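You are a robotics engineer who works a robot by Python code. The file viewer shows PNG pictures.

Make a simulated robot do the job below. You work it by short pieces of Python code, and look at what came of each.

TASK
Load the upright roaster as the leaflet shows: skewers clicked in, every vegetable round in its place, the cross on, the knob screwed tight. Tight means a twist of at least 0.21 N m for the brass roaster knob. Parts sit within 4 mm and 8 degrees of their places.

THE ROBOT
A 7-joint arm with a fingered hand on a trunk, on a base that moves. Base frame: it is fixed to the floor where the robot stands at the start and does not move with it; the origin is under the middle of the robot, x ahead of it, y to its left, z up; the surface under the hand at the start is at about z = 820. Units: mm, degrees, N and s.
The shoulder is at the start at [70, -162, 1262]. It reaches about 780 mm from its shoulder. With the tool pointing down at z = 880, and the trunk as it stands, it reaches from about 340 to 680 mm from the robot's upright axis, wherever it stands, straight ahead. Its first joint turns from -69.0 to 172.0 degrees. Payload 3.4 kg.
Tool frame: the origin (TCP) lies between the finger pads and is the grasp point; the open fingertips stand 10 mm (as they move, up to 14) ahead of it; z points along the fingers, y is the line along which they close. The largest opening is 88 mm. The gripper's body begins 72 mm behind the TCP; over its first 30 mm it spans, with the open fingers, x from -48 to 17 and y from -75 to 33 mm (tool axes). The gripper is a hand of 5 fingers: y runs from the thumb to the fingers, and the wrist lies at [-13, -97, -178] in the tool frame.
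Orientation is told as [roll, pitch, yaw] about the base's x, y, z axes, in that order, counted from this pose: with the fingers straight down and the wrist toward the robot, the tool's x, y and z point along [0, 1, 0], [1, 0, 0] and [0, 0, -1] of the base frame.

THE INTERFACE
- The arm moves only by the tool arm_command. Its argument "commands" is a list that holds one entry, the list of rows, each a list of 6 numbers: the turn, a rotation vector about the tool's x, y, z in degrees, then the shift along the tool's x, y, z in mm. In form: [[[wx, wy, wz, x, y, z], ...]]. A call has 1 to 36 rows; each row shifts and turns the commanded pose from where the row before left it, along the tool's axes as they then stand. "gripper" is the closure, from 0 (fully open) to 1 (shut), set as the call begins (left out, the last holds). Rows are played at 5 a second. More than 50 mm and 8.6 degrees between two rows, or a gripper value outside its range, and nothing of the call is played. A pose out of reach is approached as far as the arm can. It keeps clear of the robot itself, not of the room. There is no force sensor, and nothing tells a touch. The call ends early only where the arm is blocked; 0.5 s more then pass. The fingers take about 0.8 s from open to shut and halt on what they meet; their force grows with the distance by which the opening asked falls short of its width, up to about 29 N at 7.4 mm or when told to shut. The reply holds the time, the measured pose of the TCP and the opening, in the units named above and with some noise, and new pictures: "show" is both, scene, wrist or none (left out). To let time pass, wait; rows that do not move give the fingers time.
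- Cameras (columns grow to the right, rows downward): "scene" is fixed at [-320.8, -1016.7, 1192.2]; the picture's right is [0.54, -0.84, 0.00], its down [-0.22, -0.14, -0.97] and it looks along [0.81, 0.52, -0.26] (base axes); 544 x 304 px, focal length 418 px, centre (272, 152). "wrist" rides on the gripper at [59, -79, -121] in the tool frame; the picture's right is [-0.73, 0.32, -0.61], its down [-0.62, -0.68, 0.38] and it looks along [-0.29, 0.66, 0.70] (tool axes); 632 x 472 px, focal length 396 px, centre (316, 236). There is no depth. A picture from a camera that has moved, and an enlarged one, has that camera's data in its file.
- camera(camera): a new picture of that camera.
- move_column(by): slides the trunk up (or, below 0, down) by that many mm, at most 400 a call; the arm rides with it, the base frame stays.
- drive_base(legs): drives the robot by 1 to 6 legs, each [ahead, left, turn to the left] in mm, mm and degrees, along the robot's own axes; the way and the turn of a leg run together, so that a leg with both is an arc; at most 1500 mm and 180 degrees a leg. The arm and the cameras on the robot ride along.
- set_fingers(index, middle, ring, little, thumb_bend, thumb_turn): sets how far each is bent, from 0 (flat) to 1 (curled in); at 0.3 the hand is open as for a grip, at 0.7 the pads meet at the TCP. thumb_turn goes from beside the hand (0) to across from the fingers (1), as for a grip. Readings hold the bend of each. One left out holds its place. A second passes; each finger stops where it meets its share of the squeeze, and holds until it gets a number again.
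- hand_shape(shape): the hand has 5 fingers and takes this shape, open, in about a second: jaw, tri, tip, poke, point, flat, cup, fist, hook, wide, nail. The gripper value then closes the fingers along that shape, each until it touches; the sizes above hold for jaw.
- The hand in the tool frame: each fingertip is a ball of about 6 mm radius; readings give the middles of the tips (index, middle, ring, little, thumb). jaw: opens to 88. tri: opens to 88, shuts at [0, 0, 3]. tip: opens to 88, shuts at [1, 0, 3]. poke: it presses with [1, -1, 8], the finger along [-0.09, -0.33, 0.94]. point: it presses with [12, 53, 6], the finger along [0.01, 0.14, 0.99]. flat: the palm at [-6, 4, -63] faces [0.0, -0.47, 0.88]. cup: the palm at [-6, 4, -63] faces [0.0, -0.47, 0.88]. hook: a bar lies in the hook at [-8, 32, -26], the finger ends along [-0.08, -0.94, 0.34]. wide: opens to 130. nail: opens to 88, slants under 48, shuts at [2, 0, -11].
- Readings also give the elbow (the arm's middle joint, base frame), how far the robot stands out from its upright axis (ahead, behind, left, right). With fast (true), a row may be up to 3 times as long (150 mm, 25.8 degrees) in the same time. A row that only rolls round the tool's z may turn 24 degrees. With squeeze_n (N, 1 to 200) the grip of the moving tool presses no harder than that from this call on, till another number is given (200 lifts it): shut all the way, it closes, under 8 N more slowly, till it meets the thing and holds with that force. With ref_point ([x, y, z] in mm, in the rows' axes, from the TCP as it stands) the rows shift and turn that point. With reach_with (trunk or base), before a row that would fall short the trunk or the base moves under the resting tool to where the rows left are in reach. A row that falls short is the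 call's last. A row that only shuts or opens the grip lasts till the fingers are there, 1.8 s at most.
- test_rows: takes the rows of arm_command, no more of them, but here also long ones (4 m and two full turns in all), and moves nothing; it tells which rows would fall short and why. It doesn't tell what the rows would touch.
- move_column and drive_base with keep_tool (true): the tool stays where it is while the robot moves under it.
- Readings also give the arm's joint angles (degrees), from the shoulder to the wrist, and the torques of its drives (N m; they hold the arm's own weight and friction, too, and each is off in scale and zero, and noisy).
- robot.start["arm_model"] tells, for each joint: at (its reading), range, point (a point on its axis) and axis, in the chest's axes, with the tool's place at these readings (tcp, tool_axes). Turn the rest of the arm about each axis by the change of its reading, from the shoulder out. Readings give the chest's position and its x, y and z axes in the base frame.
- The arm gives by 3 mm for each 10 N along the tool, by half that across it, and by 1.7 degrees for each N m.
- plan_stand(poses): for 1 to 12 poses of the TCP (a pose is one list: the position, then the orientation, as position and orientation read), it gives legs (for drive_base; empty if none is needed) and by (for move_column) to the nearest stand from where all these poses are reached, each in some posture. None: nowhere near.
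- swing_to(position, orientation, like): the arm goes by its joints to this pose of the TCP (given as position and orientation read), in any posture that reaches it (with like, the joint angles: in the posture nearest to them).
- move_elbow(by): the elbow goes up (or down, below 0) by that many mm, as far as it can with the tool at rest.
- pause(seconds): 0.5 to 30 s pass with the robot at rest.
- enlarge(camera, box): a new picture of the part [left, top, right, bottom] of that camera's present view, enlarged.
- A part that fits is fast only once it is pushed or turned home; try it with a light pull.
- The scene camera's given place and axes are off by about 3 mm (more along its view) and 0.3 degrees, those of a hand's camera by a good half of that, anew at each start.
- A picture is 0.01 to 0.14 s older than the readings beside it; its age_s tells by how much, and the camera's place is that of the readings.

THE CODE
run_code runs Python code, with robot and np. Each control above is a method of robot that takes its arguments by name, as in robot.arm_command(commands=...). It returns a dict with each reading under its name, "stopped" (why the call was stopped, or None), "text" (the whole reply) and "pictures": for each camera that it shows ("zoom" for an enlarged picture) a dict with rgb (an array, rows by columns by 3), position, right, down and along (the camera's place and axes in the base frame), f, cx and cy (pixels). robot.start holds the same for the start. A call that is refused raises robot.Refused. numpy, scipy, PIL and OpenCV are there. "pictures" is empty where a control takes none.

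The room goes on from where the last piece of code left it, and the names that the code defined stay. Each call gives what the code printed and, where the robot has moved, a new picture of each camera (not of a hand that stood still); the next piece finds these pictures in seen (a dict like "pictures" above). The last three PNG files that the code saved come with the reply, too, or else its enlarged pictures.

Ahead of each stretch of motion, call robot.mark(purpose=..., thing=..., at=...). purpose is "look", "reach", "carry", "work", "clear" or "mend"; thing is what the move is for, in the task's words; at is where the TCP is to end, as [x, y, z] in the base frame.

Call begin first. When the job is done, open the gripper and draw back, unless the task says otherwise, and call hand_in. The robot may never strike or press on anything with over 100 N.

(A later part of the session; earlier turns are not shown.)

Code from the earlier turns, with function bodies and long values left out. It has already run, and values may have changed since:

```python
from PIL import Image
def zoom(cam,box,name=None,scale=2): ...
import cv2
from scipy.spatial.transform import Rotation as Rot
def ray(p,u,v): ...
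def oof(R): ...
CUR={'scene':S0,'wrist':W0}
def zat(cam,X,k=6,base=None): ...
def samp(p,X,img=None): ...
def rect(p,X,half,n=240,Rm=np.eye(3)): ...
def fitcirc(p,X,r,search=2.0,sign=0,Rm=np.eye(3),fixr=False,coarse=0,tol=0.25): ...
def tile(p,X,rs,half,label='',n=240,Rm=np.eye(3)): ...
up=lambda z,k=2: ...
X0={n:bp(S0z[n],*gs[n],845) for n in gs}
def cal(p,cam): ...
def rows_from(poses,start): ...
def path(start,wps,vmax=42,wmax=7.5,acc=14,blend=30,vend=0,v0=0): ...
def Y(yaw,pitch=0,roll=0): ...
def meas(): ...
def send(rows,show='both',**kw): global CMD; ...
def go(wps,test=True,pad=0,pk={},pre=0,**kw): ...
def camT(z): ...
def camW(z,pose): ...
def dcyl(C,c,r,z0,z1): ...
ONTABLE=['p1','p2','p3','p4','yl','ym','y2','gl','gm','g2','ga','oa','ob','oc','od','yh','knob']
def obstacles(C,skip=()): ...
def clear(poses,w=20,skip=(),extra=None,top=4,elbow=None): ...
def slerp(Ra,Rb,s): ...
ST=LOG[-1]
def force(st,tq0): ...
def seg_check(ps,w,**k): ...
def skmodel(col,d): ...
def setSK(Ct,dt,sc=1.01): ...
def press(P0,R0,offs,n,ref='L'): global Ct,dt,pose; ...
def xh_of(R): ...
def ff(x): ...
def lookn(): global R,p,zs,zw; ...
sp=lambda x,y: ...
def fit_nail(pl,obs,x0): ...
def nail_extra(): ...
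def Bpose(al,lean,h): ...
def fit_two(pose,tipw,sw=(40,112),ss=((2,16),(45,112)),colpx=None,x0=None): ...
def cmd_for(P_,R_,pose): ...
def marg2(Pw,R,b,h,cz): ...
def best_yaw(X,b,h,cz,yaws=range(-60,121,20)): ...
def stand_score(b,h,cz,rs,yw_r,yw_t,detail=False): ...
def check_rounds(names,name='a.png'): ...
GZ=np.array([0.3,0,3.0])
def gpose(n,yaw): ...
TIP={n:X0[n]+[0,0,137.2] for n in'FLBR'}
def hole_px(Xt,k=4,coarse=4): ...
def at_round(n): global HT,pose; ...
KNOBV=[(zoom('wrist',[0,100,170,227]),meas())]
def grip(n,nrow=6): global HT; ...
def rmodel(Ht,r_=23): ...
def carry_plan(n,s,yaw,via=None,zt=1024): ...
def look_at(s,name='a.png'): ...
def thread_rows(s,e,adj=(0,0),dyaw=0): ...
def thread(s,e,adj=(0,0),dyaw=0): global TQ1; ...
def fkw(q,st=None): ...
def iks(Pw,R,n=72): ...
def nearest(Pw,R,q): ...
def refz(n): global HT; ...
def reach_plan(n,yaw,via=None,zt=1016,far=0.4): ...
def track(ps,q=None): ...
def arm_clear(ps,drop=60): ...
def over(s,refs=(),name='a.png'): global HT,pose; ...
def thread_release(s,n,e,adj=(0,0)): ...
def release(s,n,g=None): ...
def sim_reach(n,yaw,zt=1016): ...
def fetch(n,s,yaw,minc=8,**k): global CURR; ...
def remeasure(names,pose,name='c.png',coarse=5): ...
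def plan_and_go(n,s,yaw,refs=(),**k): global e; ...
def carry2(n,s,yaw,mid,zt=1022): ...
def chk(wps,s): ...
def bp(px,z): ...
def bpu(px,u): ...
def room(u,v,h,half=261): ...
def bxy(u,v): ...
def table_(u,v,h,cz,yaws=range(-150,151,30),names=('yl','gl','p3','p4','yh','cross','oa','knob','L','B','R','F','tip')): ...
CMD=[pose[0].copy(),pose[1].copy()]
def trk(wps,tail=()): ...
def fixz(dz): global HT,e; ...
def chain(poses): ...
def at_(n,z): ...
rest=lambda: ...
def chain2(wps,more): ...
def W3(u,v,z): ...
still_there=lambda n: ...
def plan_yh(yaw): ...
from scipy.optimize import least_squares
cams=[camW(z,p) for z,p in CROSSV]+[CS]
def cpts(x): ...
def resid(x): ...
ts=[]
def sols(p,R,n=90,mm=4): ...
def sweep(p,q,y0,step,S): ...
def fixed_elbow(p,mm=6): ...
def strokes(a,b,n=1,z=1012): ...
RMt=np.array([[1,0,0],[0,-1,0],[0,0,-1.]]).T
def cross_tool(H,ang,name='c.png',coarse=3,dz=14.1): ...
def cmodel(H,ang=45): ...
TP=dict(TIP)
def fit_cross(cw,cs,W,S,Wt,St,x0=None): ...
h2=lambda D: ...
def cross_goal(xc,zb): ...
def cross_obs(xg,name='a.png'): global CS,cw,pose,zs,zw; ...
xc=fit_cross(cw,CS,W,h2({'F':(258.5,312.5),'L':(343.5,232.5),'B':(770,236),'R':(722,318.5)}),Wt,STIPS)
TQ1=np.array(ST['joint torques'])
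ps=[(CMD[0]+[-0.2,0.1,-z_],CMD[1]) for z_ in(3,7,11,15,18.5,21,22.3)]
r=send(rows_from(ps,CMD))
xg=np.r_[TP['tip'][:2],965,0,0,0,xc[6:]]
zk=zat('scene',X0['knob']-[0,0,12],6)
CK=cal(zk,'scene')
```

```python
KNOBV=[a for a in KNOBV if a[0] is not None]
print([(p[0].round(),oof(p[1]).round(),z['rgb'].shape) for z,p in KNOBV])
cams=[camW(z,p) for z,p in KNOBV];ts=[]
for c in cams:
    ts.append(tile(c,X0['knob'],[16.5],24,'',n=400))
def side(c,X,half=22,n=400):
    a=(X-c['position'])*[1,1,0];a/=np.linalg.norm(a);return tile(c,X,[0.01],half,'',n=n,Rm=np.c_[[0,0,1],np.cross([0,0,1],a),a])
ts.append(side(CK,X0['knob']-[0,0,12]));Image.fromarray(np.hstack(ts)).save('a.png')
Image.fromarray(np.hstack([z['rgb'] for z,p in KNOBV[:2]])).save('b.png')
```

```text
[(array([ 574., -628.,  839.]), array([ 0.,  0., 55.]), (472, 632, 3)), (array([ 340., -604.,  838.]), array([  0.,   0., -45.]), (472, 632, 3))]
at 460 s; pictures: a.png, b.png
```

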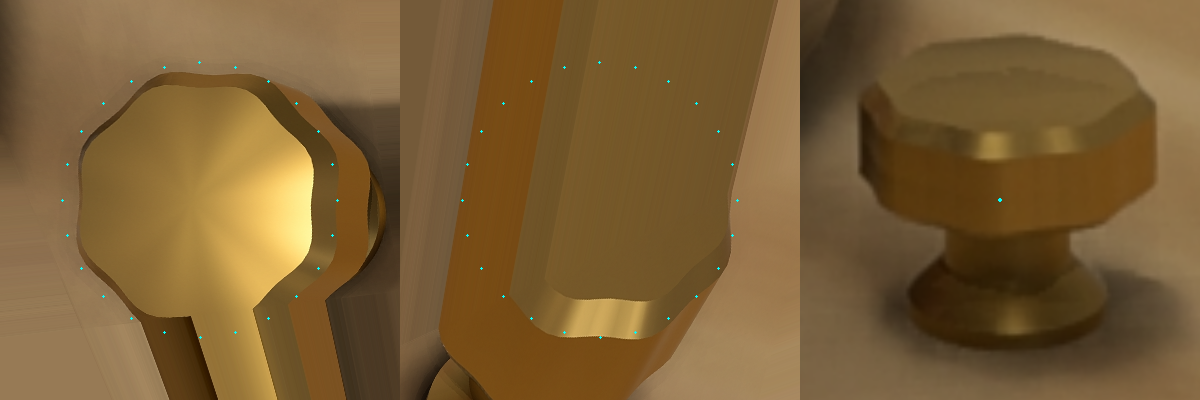

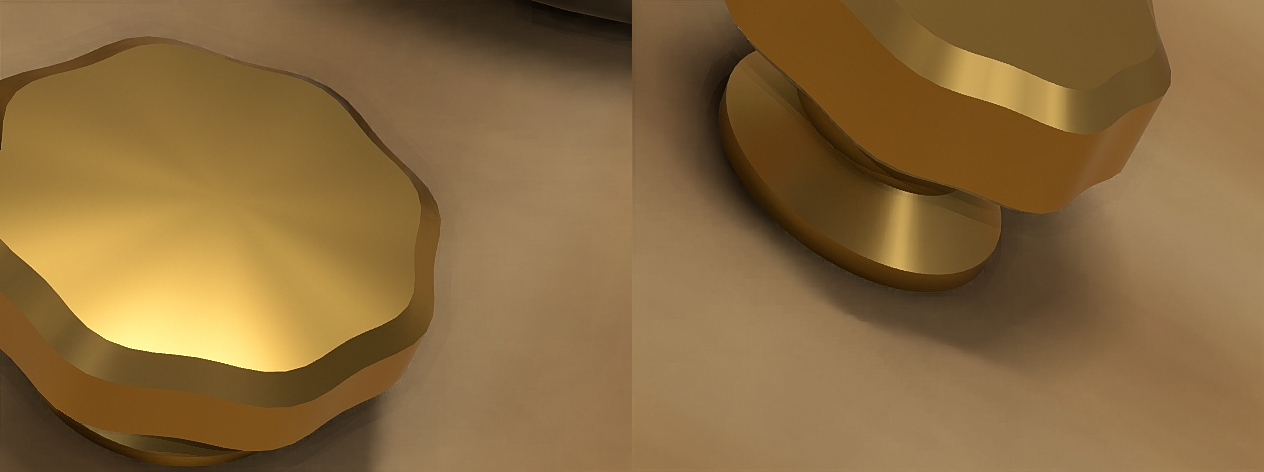

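```python
X0['knob']=np.array([488.5,-584.3,845.2]);_obs=obstacles
def obstacles(C,skip=()):
    D=_obs(C,skip)
    if 'cross' not in skip:
        d=dcyl(C,X0['tip'],15,965,987)
        for k in 'FLBR':
            a=np.r_[X0['tip'][:2],969];b=np.r_[TIP[k][:2],969];b=a+(b-a)*69/66;t=np.clip((C-a)@(b-a)/((b-a)@(b-a)),0,1);d=np.minimum(d,np.linalg.norm(C-a-t[:,None]*(b-a),axis=1)-9)
        D['cross']=d
    return D
def plan_knob(yaw):
    Rg=Y(yaw);Pg=np.r_[X0['knob'][:2],843.0]-Rg@np.r_[GZ[:2],0]
    return [(np.r_[CMD[0][:2],1020],CMD[1],24,14),((492,-555,1015),slerp(CMD[1],Rg,.7),None,40),(Pg+[0,-6,70],Rg,None,25),(Pg,Rg,18)],Pg
for yaw in(42,-3):
    w_,Pg=plan_knob(yaw);ps=path(CMD,w_);print(yaw,clear(path(CMD,w_,vmax=8,wmax=1.5)[4:],48,top=6),arm_clear(ps,0));trk(w_)
    print(chain2(w_,[(at_('knob',950),yaw),((490,-560,1030),(yaw+42)/2),(at_('tip',1030),42)]+[(at_('tip',1015),y) for y in(42,-3,-48,-93,-138,-93,-48,-3,42,-48,-138,-48,42)]))
```

```text
42 [('knob', (7.6, 29, (0, -30, 2))), ('rim', (11.3, 29, (7, 33, -5))), ('table', (13.5, 29, (7, 30, 3))), ('floor', (18.0, 29, (7, 30, 3))), ('post', (18.4, 0, (7, 30, 3))), ('cross', (23.8, 0, (7, 30, 3)))] (116, 'skR', 11, array([ 276., -370., 1229.]))
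  end [-85.  68.  86.  26. 124. -96. -99.] q6 -96.0 -68.0 margin -19.0 j 1 elbow [ 331. -368. 1197.] max step 190.0
(28, 'would fall short: row 5, 6, 7, 8, 9, 10, 11, 12, 13, 14, 19, 20, 21 (row 5: joint 5, 6 at its end (1 is at the shoulder); short by 22.0 mm and 1.0 degrees; another posture of the arm reaches the last ')
-3 [('knob', (7.6, 31, (0, -30, 2))), ('table', (13.5, 31, (7, 30, 3))), ('post', (20.2, 0, (7, 30, 3))), ('cross', (24.3, 0, (7, 30, 3))), ('skR', (30.1, 3, (0, -30, 2))), ('rim', (33.0, 31, (7, 31, -1)))] (84, 'skF', 12, array([ 328., -351., 1105.]))
  end [ 133.  120. -126.   18.  119.  -61.  -82.] q6 -71.0 -60.0 margin 10.0 j 6 elbow [ 328. -351. 1105.] max step 6.0
(29, 'every row is in reach')
at 460 s; pictures: scene, wrist
```

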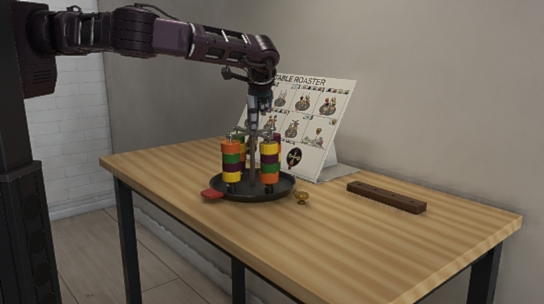

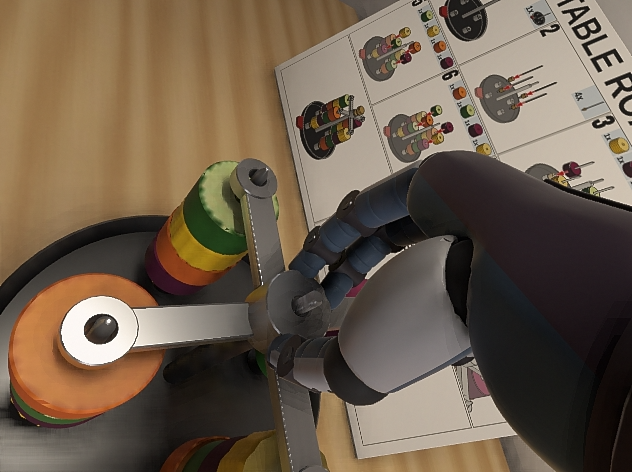

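```python
w_,Pg=plan_knob(-3)
robot.mark(purpose='reach',thing='brass roaster knob',at=Pg.round().tolist())
r=go(w_,pre=2,gripper=0.44);print(r['fingertips'],r['elbow'])
def knob_tool(H,ang=0,name='c.png',coarse=4):
    """fits the lobed outline of the knob's top face in the tool frame, on the plane z=H[2]"""
    cT=camT(CUR['wrist']);z=zat('wrist',H,4,cT);c=camT(z);img=cv2.GaussianBlur(c['rgb'].astype(np.float32),(0,0),1.0)
    Image.fromarray(np.hstack([tile(c,H,[0.01,14.3],22,'',n=472,Rm=RMt),z['rgb']])).save(name);return z,c
p,R=meas();HK=R.T@(X0['knob']-p);print(HK);zK,cK=knob_tool(HK)
zs=zat('scene',np.array([510.6,-427.4,975]),6);Image.fromarray(up(zs,2)).save('a.png')
zs=zat('scene',X0['knob'],6);Image.fromarray(side(cal(zs,'scene'),X0['knob']-[0,0,5],40,600)).save('b.png')
```

```text
t 464.2 n 15 at [ 487.69 -585.03  841.46] [ 0.14  0.   -3.07] err [-0.79 -0.43 -1.53  0.14 -0.01 -0.07] w 49.1 stop None q [126.2, 121.9, -125.9, 26.7, 123.3, -58.4, -77.7] cz 1203.8
[[7.4, 30.3, 3.7], [-8.1, 30.4, 3.1], [-21.3, -5.3, -46.1], [-31.5, -7.6, -52.9], [0.0, -31.1, 3.5]] [306.0, -352.8, 1106.2]
[ 0.78  0.77 -3.73]
at 464 s; pictures: scene, wrist, c.png, a.png, b.png
```

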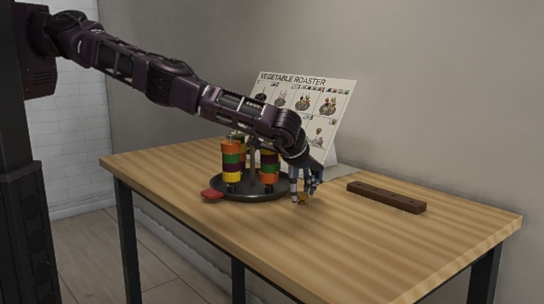

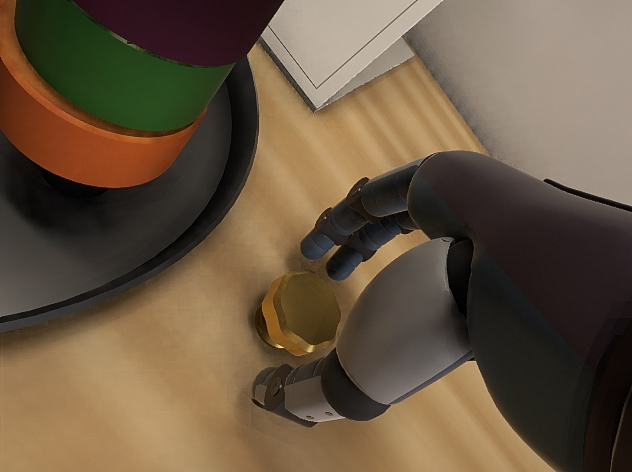

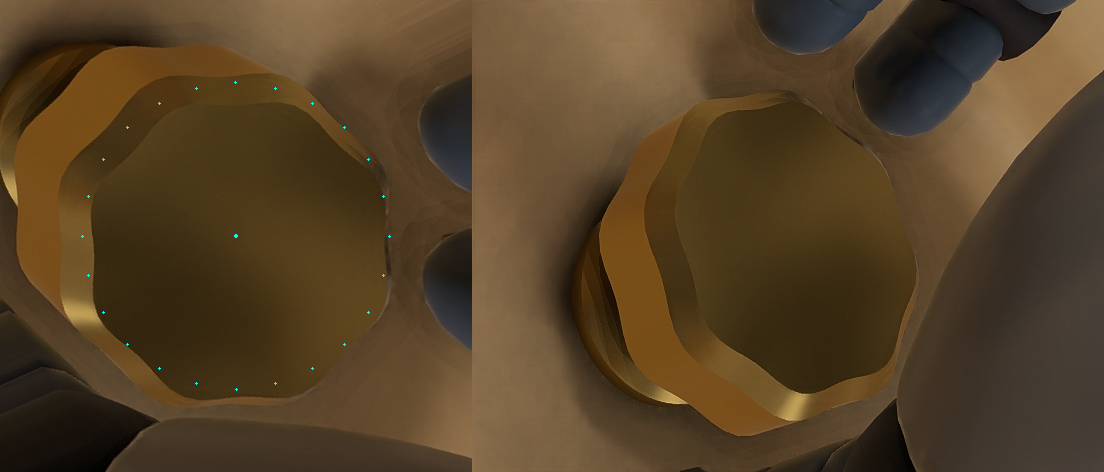

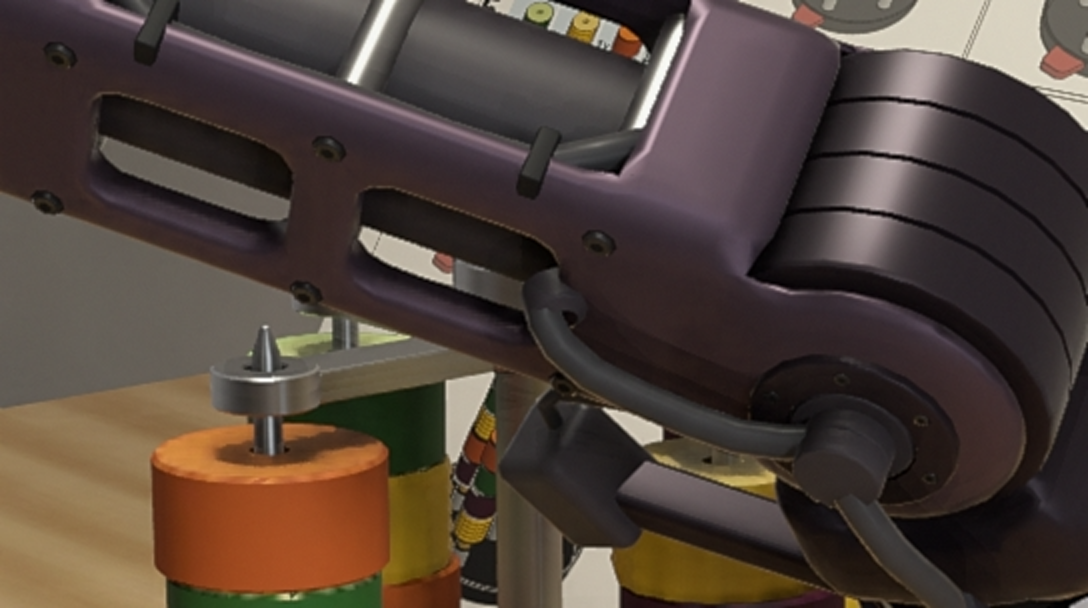

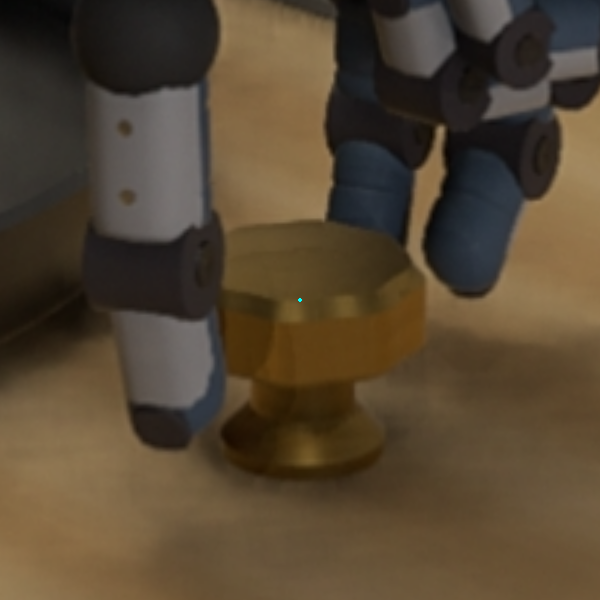

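```python
def lobefit(c,X,Rm,r0=14.3,a=0.5,th=None,coarse=4,n=96):
    """outline r=r0+a*cos(8(t-th)) on the plane through X; gives centre, r0, lobe angle (deg), residual"""
    img=cv2.GaussianBlur(np.log(c['rgb'].astype(np.float32)+12),(0,0),1.2);t=np.linspace(0,2*np.pi,n,endpoint=False);D=np.cos(t)[:,None]*Rm[:,0]+np.sin(t)[:,None]*Rm[:,1];X=np.array(X,float)
    g=np.arange(-coarse,coarse+.01,0.4);A,B=np.meshgrid(g,g,indexing='ij');Cc=X+A[...,None]*Rm[:,0]+B[...,None]*Rm[:,1];best=(-1,)
    for th_ in(np.arange(0,45,3.75) if th is None else th+np.arange(-6,7,3)):
        r=(r0+a*np.cos(8*(t-np.radians(th_))))[:,None]
        sc=np.minimum(np.linalg.norm(samp(c,Cc[:,:,None]+D*(r+.35),img)-samp(c,Cc[:,:,None]+D*(r-.35),img),axis=-1),0.15).mean(-1)
        if sc.max()>best[0]:best=(sc.max(),Cc.reshape(-1,3)[sc.argmax()],th_)
    _,X,th=best
    for it in range(2):
        r=r0+a*np.cos(8*(t-np.radians(th)));rr=r[:,None]+np.linspace(-.6,.6,31);I=samp(c,X+D[:,None]*rr[...,None],img)
        gq=np.linalg.norm(np.gradient(I,axis=1),axis=-1);e_=rr[np.arange(n),gq.argmax(1)];pts=np.c_[e_*np.cos(t),e_*np.sin(t)]
        def f(x):
            d=pts-x[:2];return np.linalg.norm(d,axis=1)-x[2]-a*np.cos(8*(np.arctan2(d[:,1],d[:,0])-np.radians(x[3])))
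        x=least_squares(f,[0,0,r0,th],loss='cauchy',f_scale=0.1).x;X=X+x[0]*Rm[:,0]+x[1]*Rm[:,1];r0,th=x[2:]
    return X,r0,th,float(np.median(abs(f(x))))
def lobetile(c,X,r0,th,Rm,a=0.5,half=22,n=400,label=''):
    im=np.ascontiguousarray(np.clip(rect(c,X,half,n,Rm)*1.4,0,255).astype(np.uint8));k=(n-1)/2/half
    for t in np.linspace(0,2*np.pi,48,endpoint=False):
        r=r0+a*np.cos(8*(t-np.radians(th)));cv2.circle(im,(int(round((n-1)/2-r*k*np.sin(t))),int(round((n-1)/2-r*k*np.cos(t)))),1,(0,255,255),-1)
    cv2.putText(im,label,(3,14),0,0.5,(255,255,255),1);return im
def knob_now(H,coarse=3,th=None):
    z=zat('wrist',H,4,camT(CUR['wrist']));c=camT(z);X,r0,th,ee=lobefit(c,H,RMt,coarse=coarse,th=th);print('knob top in tool',X,'r %.2f lobe %.1f e %.2f'%(r0,th,ee));return X,r0,th,lobetile(c,X,r0,th,RMt,label='%.2f %.1f'%(r0,th)),z
HK,r0,th,t1,_=knob_now(HK)
robot.mark(purpose='carry',thing='brass roaster knob',at=[511,-427,1018])
r=send([[0,0,0,HK[0]+0.2,HK[1],-0.8]]+[[0]*6]*6,gripper=1.0,squeeze_n=10);print(r['fingertips'])
p,R=meas();HK,r0,th,t2,_=knob_now(np.array([0,0,(p[2]+CMD[0][2]-1.5)/2-845.2]));Image.fromarray(np.hstack([t1,t2])).save('c.png')
```

```text
knob top in tool [-0.64  1.08 -3.73] r 14.05 lobe 24.2 e 0.04
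t 466.9 n 7 at [ 488.11 -585.46  842.71] [ 0.19  0.01 -3.1 ] err [-1.43 -0.37 -1.09  0.19 -0.   -0.1 ] w 24.1 stop None q [126.4, 121.6, -125.9, 26.3, 123.3, -58.6, -77.7] cz 1203.8
[[7.9, 16.4, 4.0], [-7.4, 16.1, 3.1], [-21.1, -4.7, -53.4], [-31.8, -5.6, -59.2], [0.3, -21.3, 1.8]]
knob top in tool [ 1.11 -0.32 -2.7 ] r 14.25 lobe 25.9 e 0.09
at 467 s; pictures: scene, wrist, c.png
```

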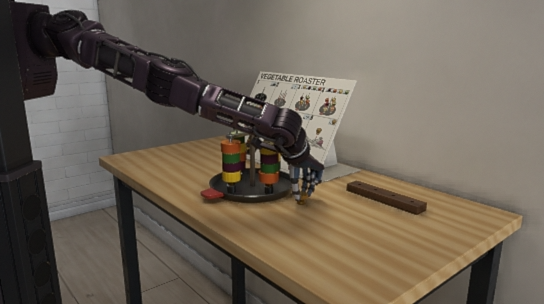

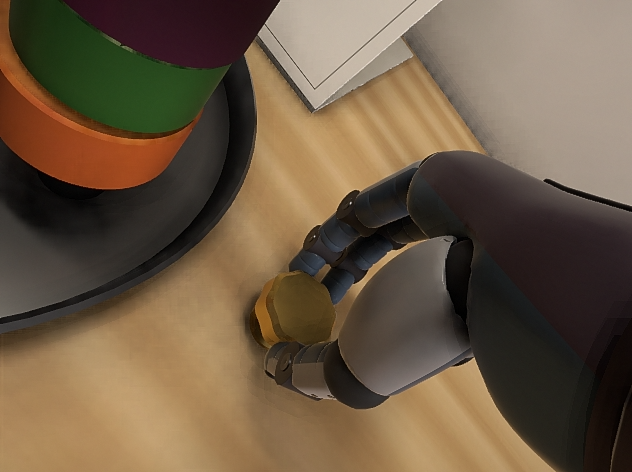

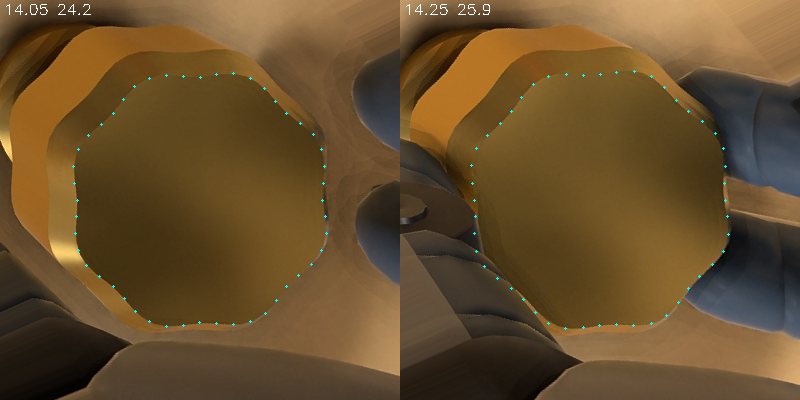

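```python
HK=np.array([0.8,0.2,-2.6]);KH=24.5
def kmodel(H):return np.array([np.r_[H+[0,0,6],16],np.r_[H+[0,0,14],11]])
Rp=Y(42);Pt=np.r_[X0['tip'][:2],998.5+5+KH]-Rp@HK+[0.6,0,0.8]
w_=[(CMD[0]+[0,-3,70],CMD[1],26,30),((490,-570,1025),slerp(CMD[1],Rp,.3),34,45),(Pt+[-3,-18,12],Rp,30,14),(Pt,Rp,10)]
ps=path(CMD,w_,acc=11);print(len(ps),clear(path(CMD,w_,vmax=8,wmax=1.5)[4:],28,extra=kmodel(HK),top=5,skip=('knob',)),arm_clear(ps,0));trk(w_)
t=chain2(w_,[(at_('tip',1018),y) for y in(42,-3,-48,-93,-138,-93,-48,-3,42,-48,-138,-48,42)]);print(t)
if t[1].startswith('every'):
    ONTABLE[:]=[];r=go(w_,pk=dict(acc=11));print(r['fingertips'],r['elbow'])
    HK,r0,th,t2,zK=knob_now(HK);Image.fromarray(t2).save('c.png')
    zs=zat('scene',np.array([510.6,-427.4,1005]),6);CS=cal(zs,'scene');Image.fromarray(side(CS,np.array([510.6,-427.4,1005]),30,720)).save('a.png')
    zw=zoom('wrist',[200,240,380,375]);Image.fromarray(up(zw,1.5)).save('b.png')
```

```text
15 [('post', (5.5, 10, (0, 0, 11))), ('cross', (16.8, 10, (0, 0, 11))), ('skR', (29.8, 5, (0, 0, 11))), ('skL', (53.7, 10, (7, 20, 3))), ('skB', (57.3, 10, (-7, 20, 3)))] (90, 'skR', 0, array([ 318., -354., 1107.]))
  end [ 82. 132. -91.  82. 132. -72. -76.] q6 -76.0 -59.0 margin 5.0 j 6 elbow [ 227. -363. 1229.] max step 8.0
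(28, 'every row is in reach')
t 471.0 n 15 at [ 509.84 -428.19 1024.9 ] [-0.11 -0.03 42.03] err [-1.78 -0.09 -1.3  -0.06 -0.1   0.03] w 23.5 stop None q [80.9, 132.4, -90.6, 83.1, 132.7, -71.2, -75.6] cz 1201.4
[[7.4, 16.3, 3.4], [-7.4, 16.1, 3.1], [-20.7, -3.5, -55.0], [-31.8, -5.6, -59.2], [1.0, -21.0, 2.8]] [221.6, -358.7, 1231.1]
knob top in tool [ 1.49 -0.26 -2.6 ] r 14.10 lobe 23.3 e 0.06
at 471 s; pictures: scene, wrist, c.png, a.png, b.png
```

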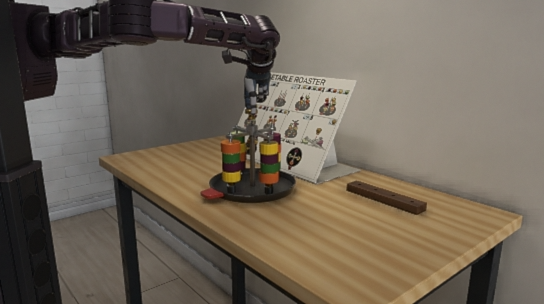

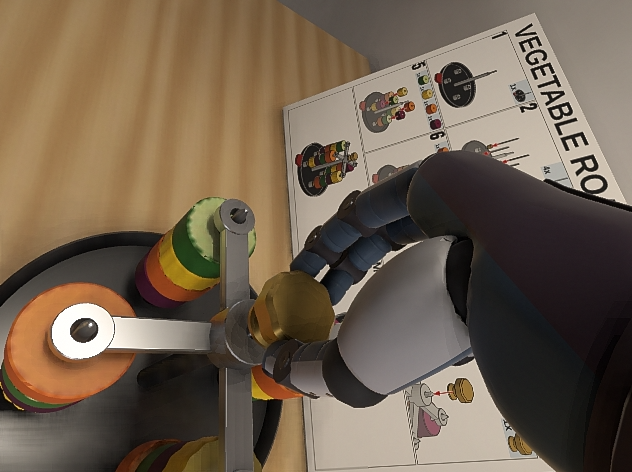

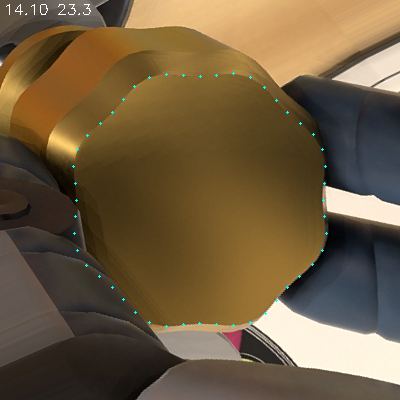

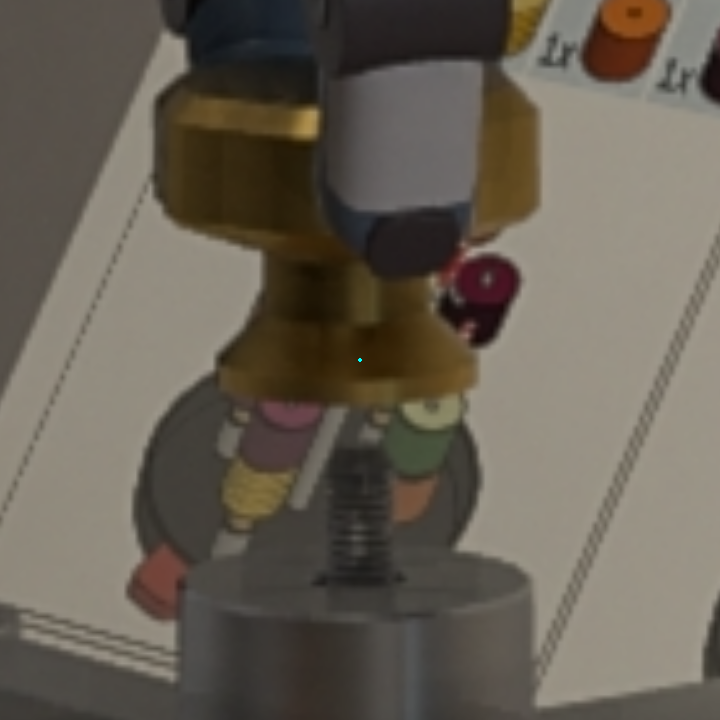

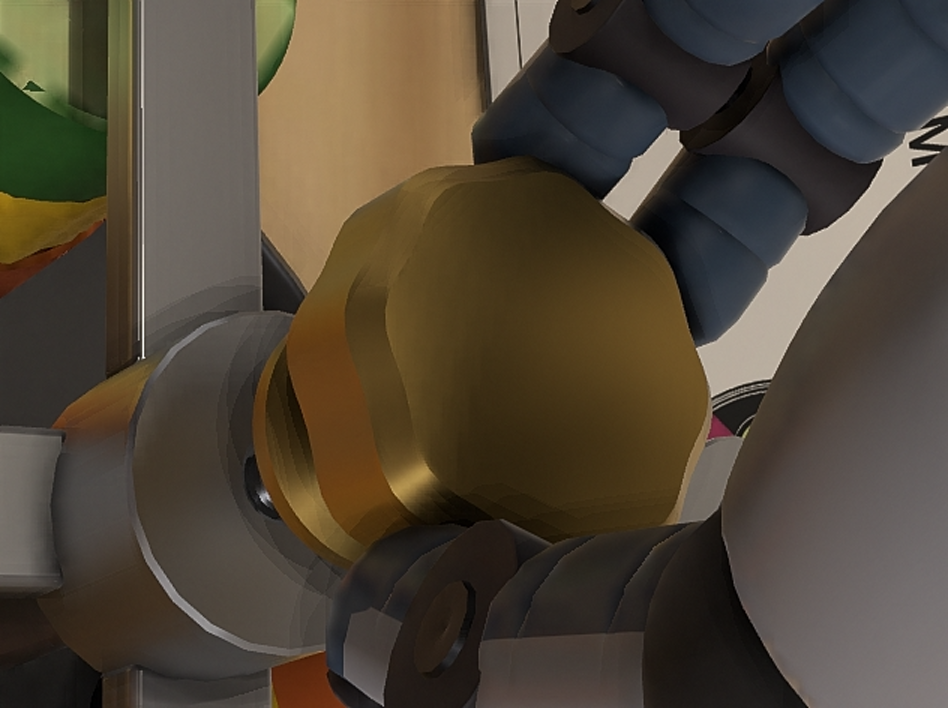

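```python
pose=meas();c=camW(zw,pose);p,R=pose
def arcfit(c,pts,z,r):
    P_=[]
    for q in pts:o,d=ray(c,*q);P_.append((o+d*(z-o[2])/d[2])[:2])
    P_=np.array(P_);s=least_squares(lambda x:np.linalg.norm(P_-x,axis=1)-r,X0['tip'][:2]);return s.x,np.abs(s.fun).max()
k=lambda L:[(np.array(a)+.5)/1.5 for a in L]
print('hub outer',arcfit(c,k([(129,440),(129,490),(138,540),(162,590),(215,640),(145,385),(165,350),(215,315)]),986.2,15))
print('foot bottom',arcfit(c,k([(253,430),(255,400),(262,372),(258,470),(272,505),(300,540),(325,562)]),1003.7,11))
print('foot top',arcfit(c,k([(267,430),(268,400),(273,370),(273,470),(289,505),(315,535),(345,557)]),1005.7,11))
print('top',p+R@HK)
base=camW(CUR['wrist'],pose)
for k_ in 'FL':
    X_=np.r_[TIP[k_][:2],972.6];z=zat('wrist',X_,5,base);cc=camW(z,pose);X1,ra,ea=fitcirc(cc,X_,10.5,1.0,0,coarse=3);print(k_,X1-X_,ra,ea)
    X_=TIP[k_];Image.fromarray(tile(cc,X_,[0.01,3],8,k_,n=300)).save('%s.png'%{'F':'a','L':'b'}[k_])
```

```text
hub outer (array([ 509.38, -427.46]), np.float64(0.3748024118441311))
foot bottom (array([ 507.6 , -427.68]), np.float64(0.0940925203128824))
foot top (array([ 507.71, -427.57]), np.float64(0.10304523242301933))
top [ 508.65 -427.26 1027.5 ]
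F [-1.42 -0.32  0.  ] 10.479211068203362 0.023951502946607965
L [-2.09 -0.22  0.  ] 10.91986932549312 0.05897781275126128
at 471 s; pictures: a.png, b.png
```

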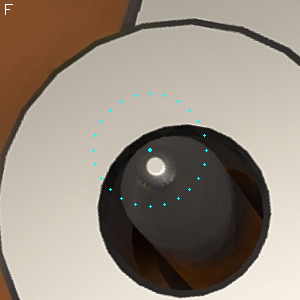

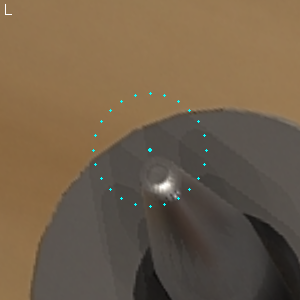

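```python
TQ1=np.array(ST['joint torques']);foot=np.array([507.65,-427.6,1003.7]);dR=Rot.from_euler('y',-1.0,degrees=True).as_matrix()
P1=CMD[0]+(foot+dR@(p-foot)-p)+[1.85,-0.05,0];R1=dR@CMD[1]
ps=[(P1-[0,0,z_],R1) for z_ in(1.5,3,4.5,5.8,7,8)]
r=send(rows_from(ps,CMD));print(r['fingertips'],force(ST,TQ1))
def knob_look(H=None,zc=1000,th=None):
    global HK,CS,KTH,zs
    HK,r0,KTH,t2,zK=knob_now(HK if H is None else H,th=th)
    zs=zat('scene',np.array([510.6,-427.4,1000]),6);CS=cal(zs,'scene');im=side(CS,np.array([510.6,-427.4,zc]),25,600);im=np.clip((im/255.)**0.75*290,0,255).astype(np.uint8)
    for z_ in range(980,1026,5):
        y=int(round(299.5-(z_-zc)*599/50));cv2.line(im,(0,y),(25,y),(0,255,255),1);cv2.putText(im,str(z_),(28,y+4),0,0.4,(0,255,255),1)
    Image.fromarray(np.hstack([im,cv2.resize(t2,(600,600))])).save('a.png')
knob_look()
```

```text
t 472.4 n 6 at [ 511.72 -428.45 1016.51] [-0.71 -0.59 42.05] err [-1.38 -0.3  -1.72 -0.14  0.08  0.04] w 23.3 stop None q [82.3, 132.4, -92.2, 83.3, 132.4, -69.9, -76.4] cz 1201.4
[[7.4, 16.3, 3.4], [-7.4, 16.1, 3.1], [-20.7, -3.5, -55.0], [-31.8, -5.6, -59.2], [-0.2, -21.1, 3.6]] (array([ 0.85,  0.31, -1.22]), array([ 0.35,  0.09, -0.07, -0.06, -0.  ,  0.01,  0.04]))
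knob top in tool [ 1.25 -0.26 -2.6 ] r 14.09 lobe 24.1 e 0.05
at 472 s; pictures: scene, wrist, a.png
```

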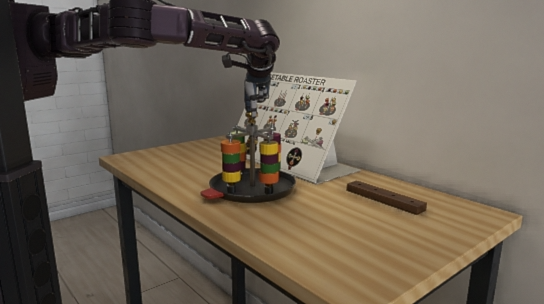

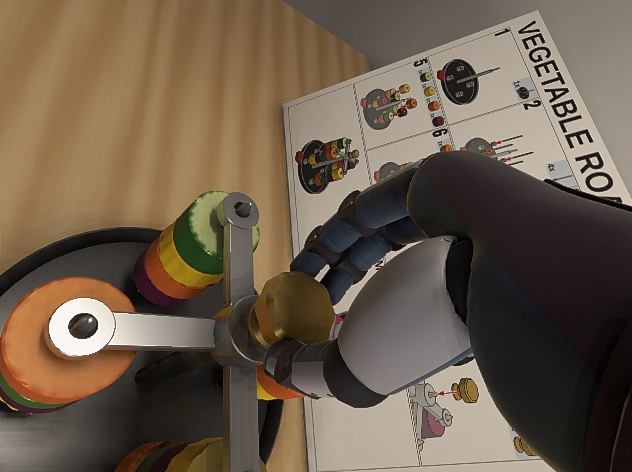

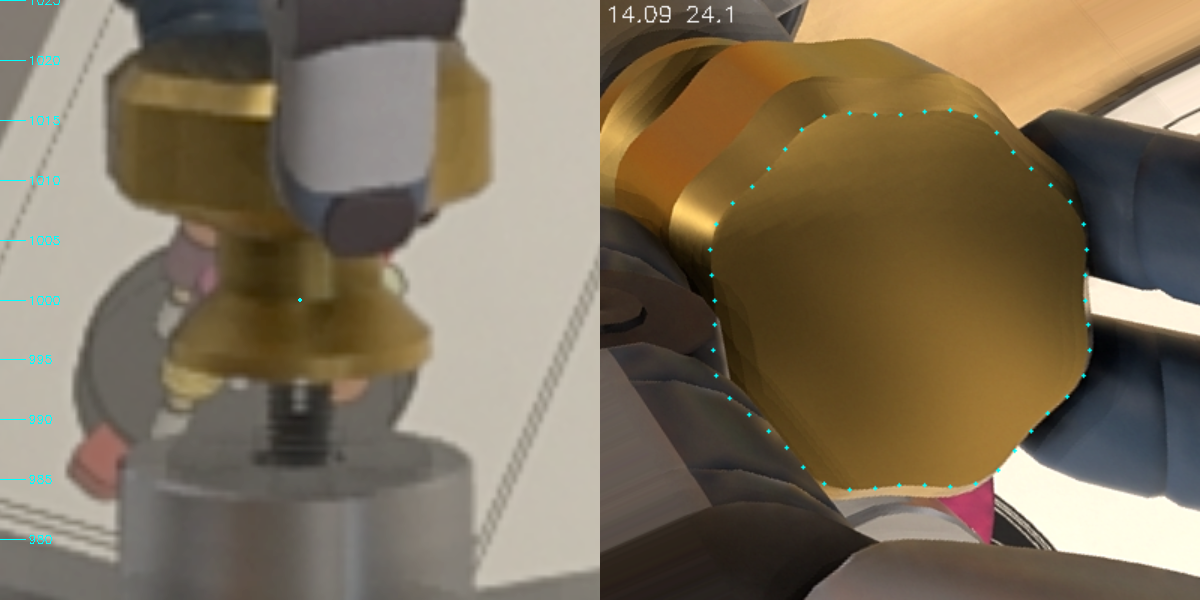

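```python
robot.mark(purpose='work',thing='brass roaster knob',at=[511,-428,1009])
TQ2=np.array(ST['joint torques'])
ps=[(CMD[0]-[0,0,z_],CMD[1]) for z_ in(1.2,2.4,3.5)]
r=send(rows_from(ps,CMD));print(r['fingertips'],force(ST,TQ2));knob_look()
```

```text
t 473.2 n 3 at [ 512.09 -428.31 1013.2 ] [-0.63 -0.55 42.12] err [-1.01 -0.16 -1.54 -0.1   0.17  0.11] w 23.3 stop None q [82.8, 132.2, -93.0, 83.2, 132.3, -69.6, -76.7] cz 1201.4
[[7.1, 17.0, 4.3], [-7.4, 16.1, 3.1], [-20.7, -3.5, -55.0], [-31.8, -5.6, -59.2], [-0.2, -21.1, 3.6]] (array([-1.11, -1.08,  1.58]), array([-0.22,  0.23,  0.11,  0.44, -0.03,  0.03, -0.04]))
knob top in tool [ 1.33 -0.08 -2.6 ] r 14.01 lobe 24.1 e 0.07
at 473 s; pictures: scene, wrist, a.png
```

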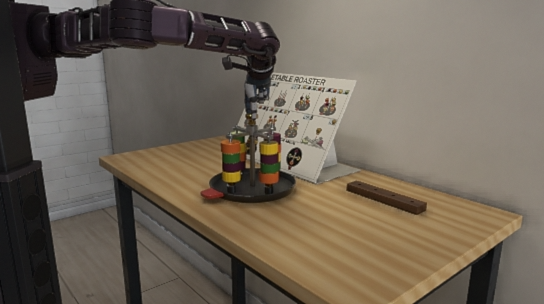

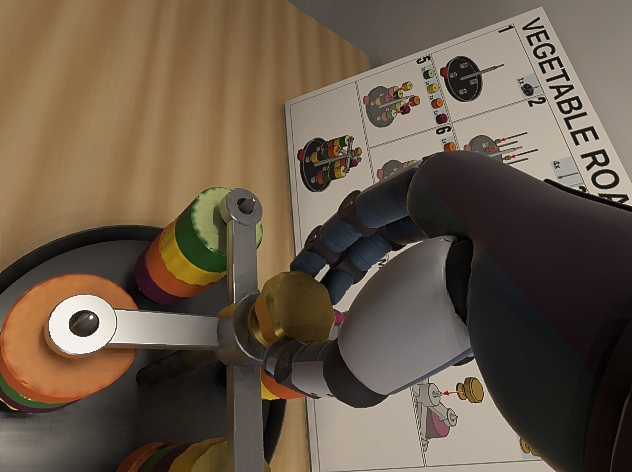

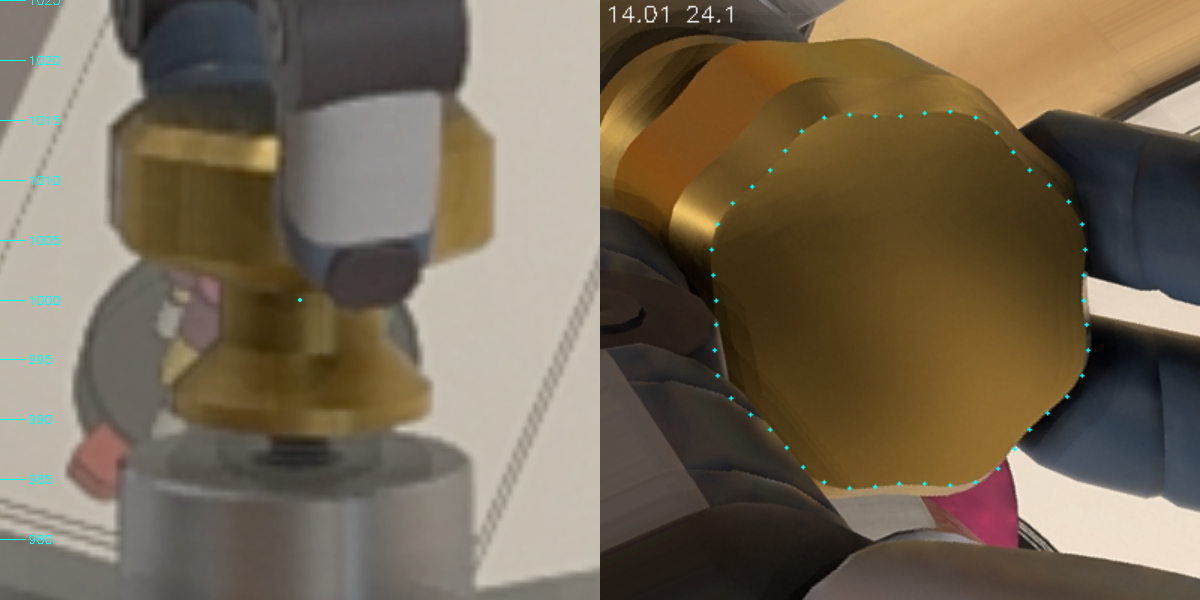

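```python
ps=[(CMD[0]-[0,0,z_],CMD[1]) for z_ in(1.2,2.2,3.0)]
r=send(rows_from(ps,CMD));print(r['fingertips'],force(ST,TQ2));knob_look()
```

```text
t 474.1 n 3 at [ 511.96 -428.34 1012.96] [-0.69 -0.55 42.01] err [-1.14 -0.19  1.22 -0.15  0.13  0.01] w 23.3 stop None q [82.8, 132.2, -93.1, 83.1, 132.3, -69.5, -76.8] cz 1201.4
[[8.2, 17.2, 3.6], [-7.4, 16.1, 3.1], [-20.7, -3.5, -55.0], [-31.8, -5.6, -59.2], [-0.2, -21.1, 3.6]] (array([-0.37, -0.56, -2.32]), array([ 0.06,  0.17,  0.05,  0.24, -0.02,  0.  , -0.04]))
knob top in tool [ 1.14  0.13 -2.6 ] r 14.05 lobe 24.2 e 0.06
at 474 s; pictures: scene, wrist, a.png
```

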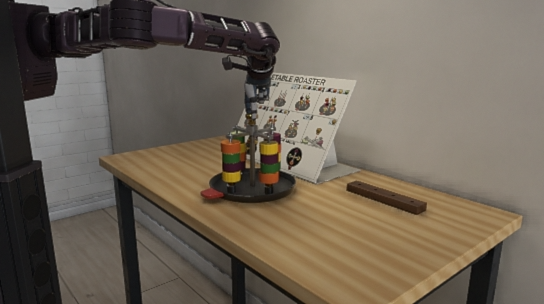

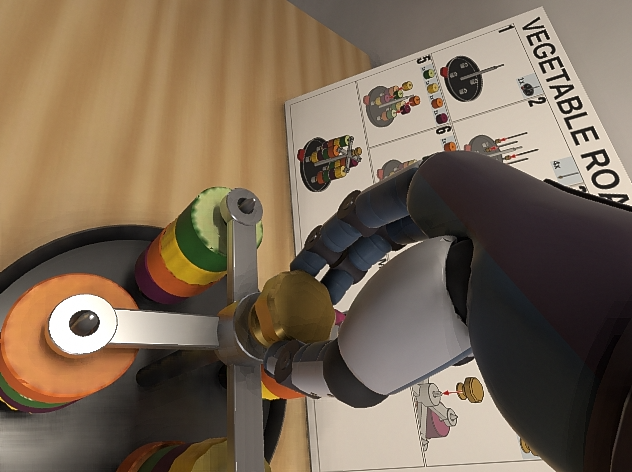

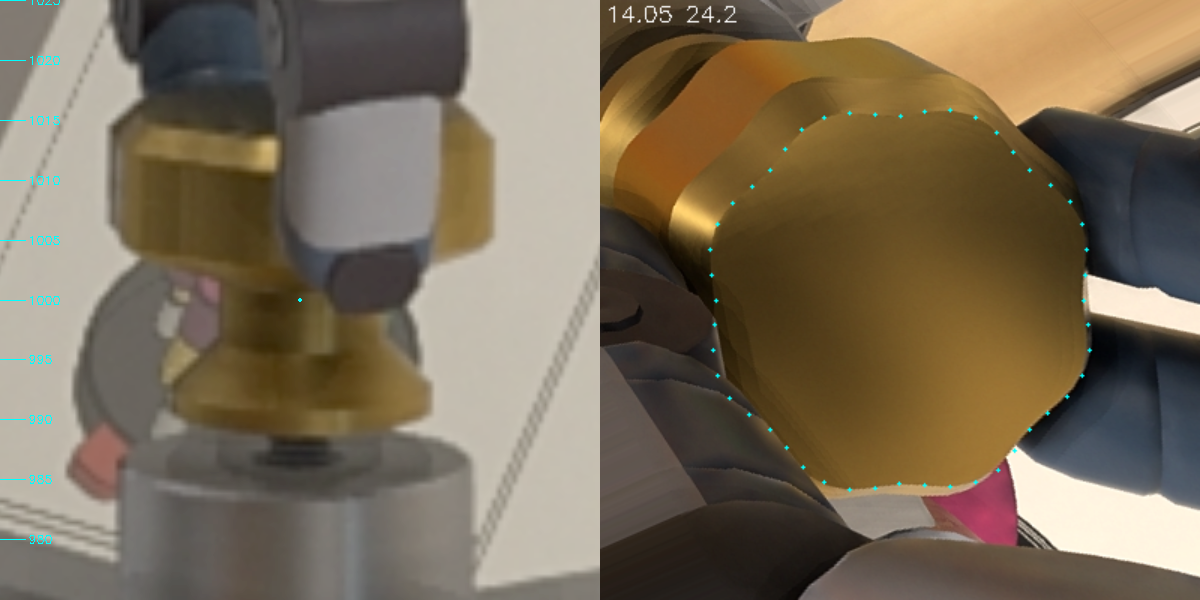

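```python
def turn_poses(deg,n,dz=0,axis=None,ease=True):
    A=CMD[0]+CMD[1]@np.r_[HK[:2],3] if axis is None else axis
    w=np.ones(n)
    if ease and n>3:w[0]=w[-1]=0.6
    s=np.cumsum(w)/w.sum();out=[]
    for a in s:
        Rz=Rot.from_euler('z',deg*a,degrees=True).as_matrix();out.append((A+Rz@(CMD[0]-A)-[0,0,dz*a],Rz@CMD[1]))
    return out
ps=turn_poses(-180,22,0.5);tr=track(ps)
for (P_,R_),(q,el) in list(zip(ps,tr))[::2]+[(ps[-1],tr[-1])]:print(oof(R_)[2].round(),q.round(),el.round())
print(robot.test_rows(commands=[rows_from(ps,CMD)])['text'][:400],ST["joints allow a turn about the tool's z of"])
```

```text
37.0 [ 82. 133. -94.  84. 133. -65. -73.] [ 218. -360. 1227.]
20.0 [ 77. 138. -95.  94. 130. -50. -56.] [ 196. -352. 1245.]
3.0 [ 68. 141. -96. 102. 126. -33. -37.] [ 191. -342. 1283.]
-14.0 [ 48. 142. -97. 110. 125. -12. -14.] [ 225. -325. 1348.]
-31.0 [ 23. 141. -94. 116. 145.   8.  -8.] [ 301. -295. 1403.]
-48.0 [  5. 141. -89. 120. 164.  16.  -2.] [ 363. -266. 1421.]
-65.0 [-17. 143. -82. 122. 163.  19.  28.] [ 443. -219. 1419.]
-82.0 [-34. 147. -77. 120. 161.  13.  56.] [ 498. -176. 1400.]
-99.0 [ -6. 139. -70. 117.  81. -35. 138.] [ 412. -248. 1416.]
-116.0 [ -6. 136. -65. 110.  98. -46. 137.] [ 418. -257. 1405.]
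-133.0 [ -7. 133. -62. 103. 111. -57. 140.] [ 425. -265. 1390.]
-138.0 [ -7. 132. -61. 100. 114. -60. 141.] [ 426. -270. 1385.]
every row is in reach
fingertips at the last pose, as now bent (base frame): [[503.0, -443.0, 1007.0], [493.0, -431.0, 1008.0], [501.0, -408.0, 1066.0], [495.0, -400.0, 1070.0], [526.0, -412.0, 1007.0]] [120.0, -30.0]
at 474 s; pictures: scene, wrist
```

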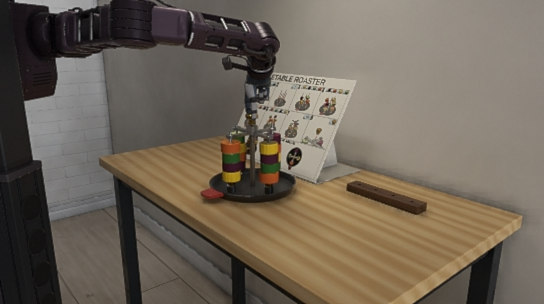

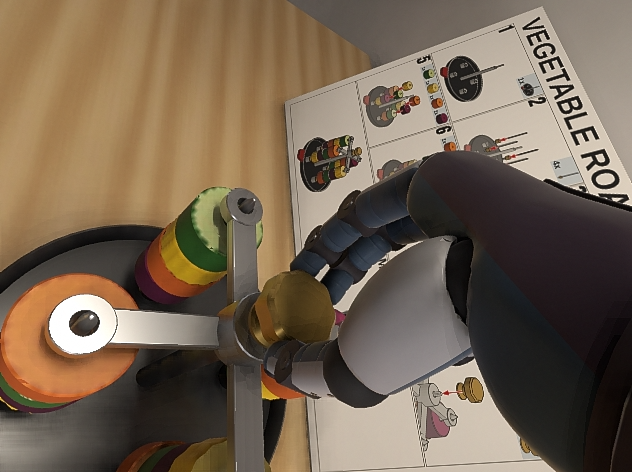

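```python
ps=turn_poses(-135,17,0.4)
r=send(rows_from(ps,CMD));print(r['fingertips'],r['elbow'],r["joints allow a turn about the tool's z of"],r['joint torques']);knob_look()
zs2=zat('scene',np.array([510.6,-427.4,900]),3);Image.fromarray(up(zs2,2)).save('b.png')
```

```text
t 478.4 n 17 at [ 508.83 -427.44 1012.2 ] [ -0.75  -0.75 -92.91] err [-2.55 -0.46  0.86 -0.    0.08  0.08] w 25.5 stop None q [43.8, 130.2, -78.9, 119.2, 66.0, -71.0, 122.8] cz 1202.5
[[8.1, 17.8, 3.5], [-7.4, 16.1, 3.1], [-20.7, -3.5, -55.0], [-31.8, -5.6, -59.2], [-0.5, -19.9, 1.7]] [287.6, -341.2, 1333.9] [100.0, -170.0] [-1.27, 6.57, 4.85, -1.59, -0.31, 0.84, 0.09]
knob top in tool [ 0.37  1.17 -2.6 ] r 14.15 lobe 25.1 e 0.08
at 478 s; pictures: scene, wrist, a.png, b.png
```

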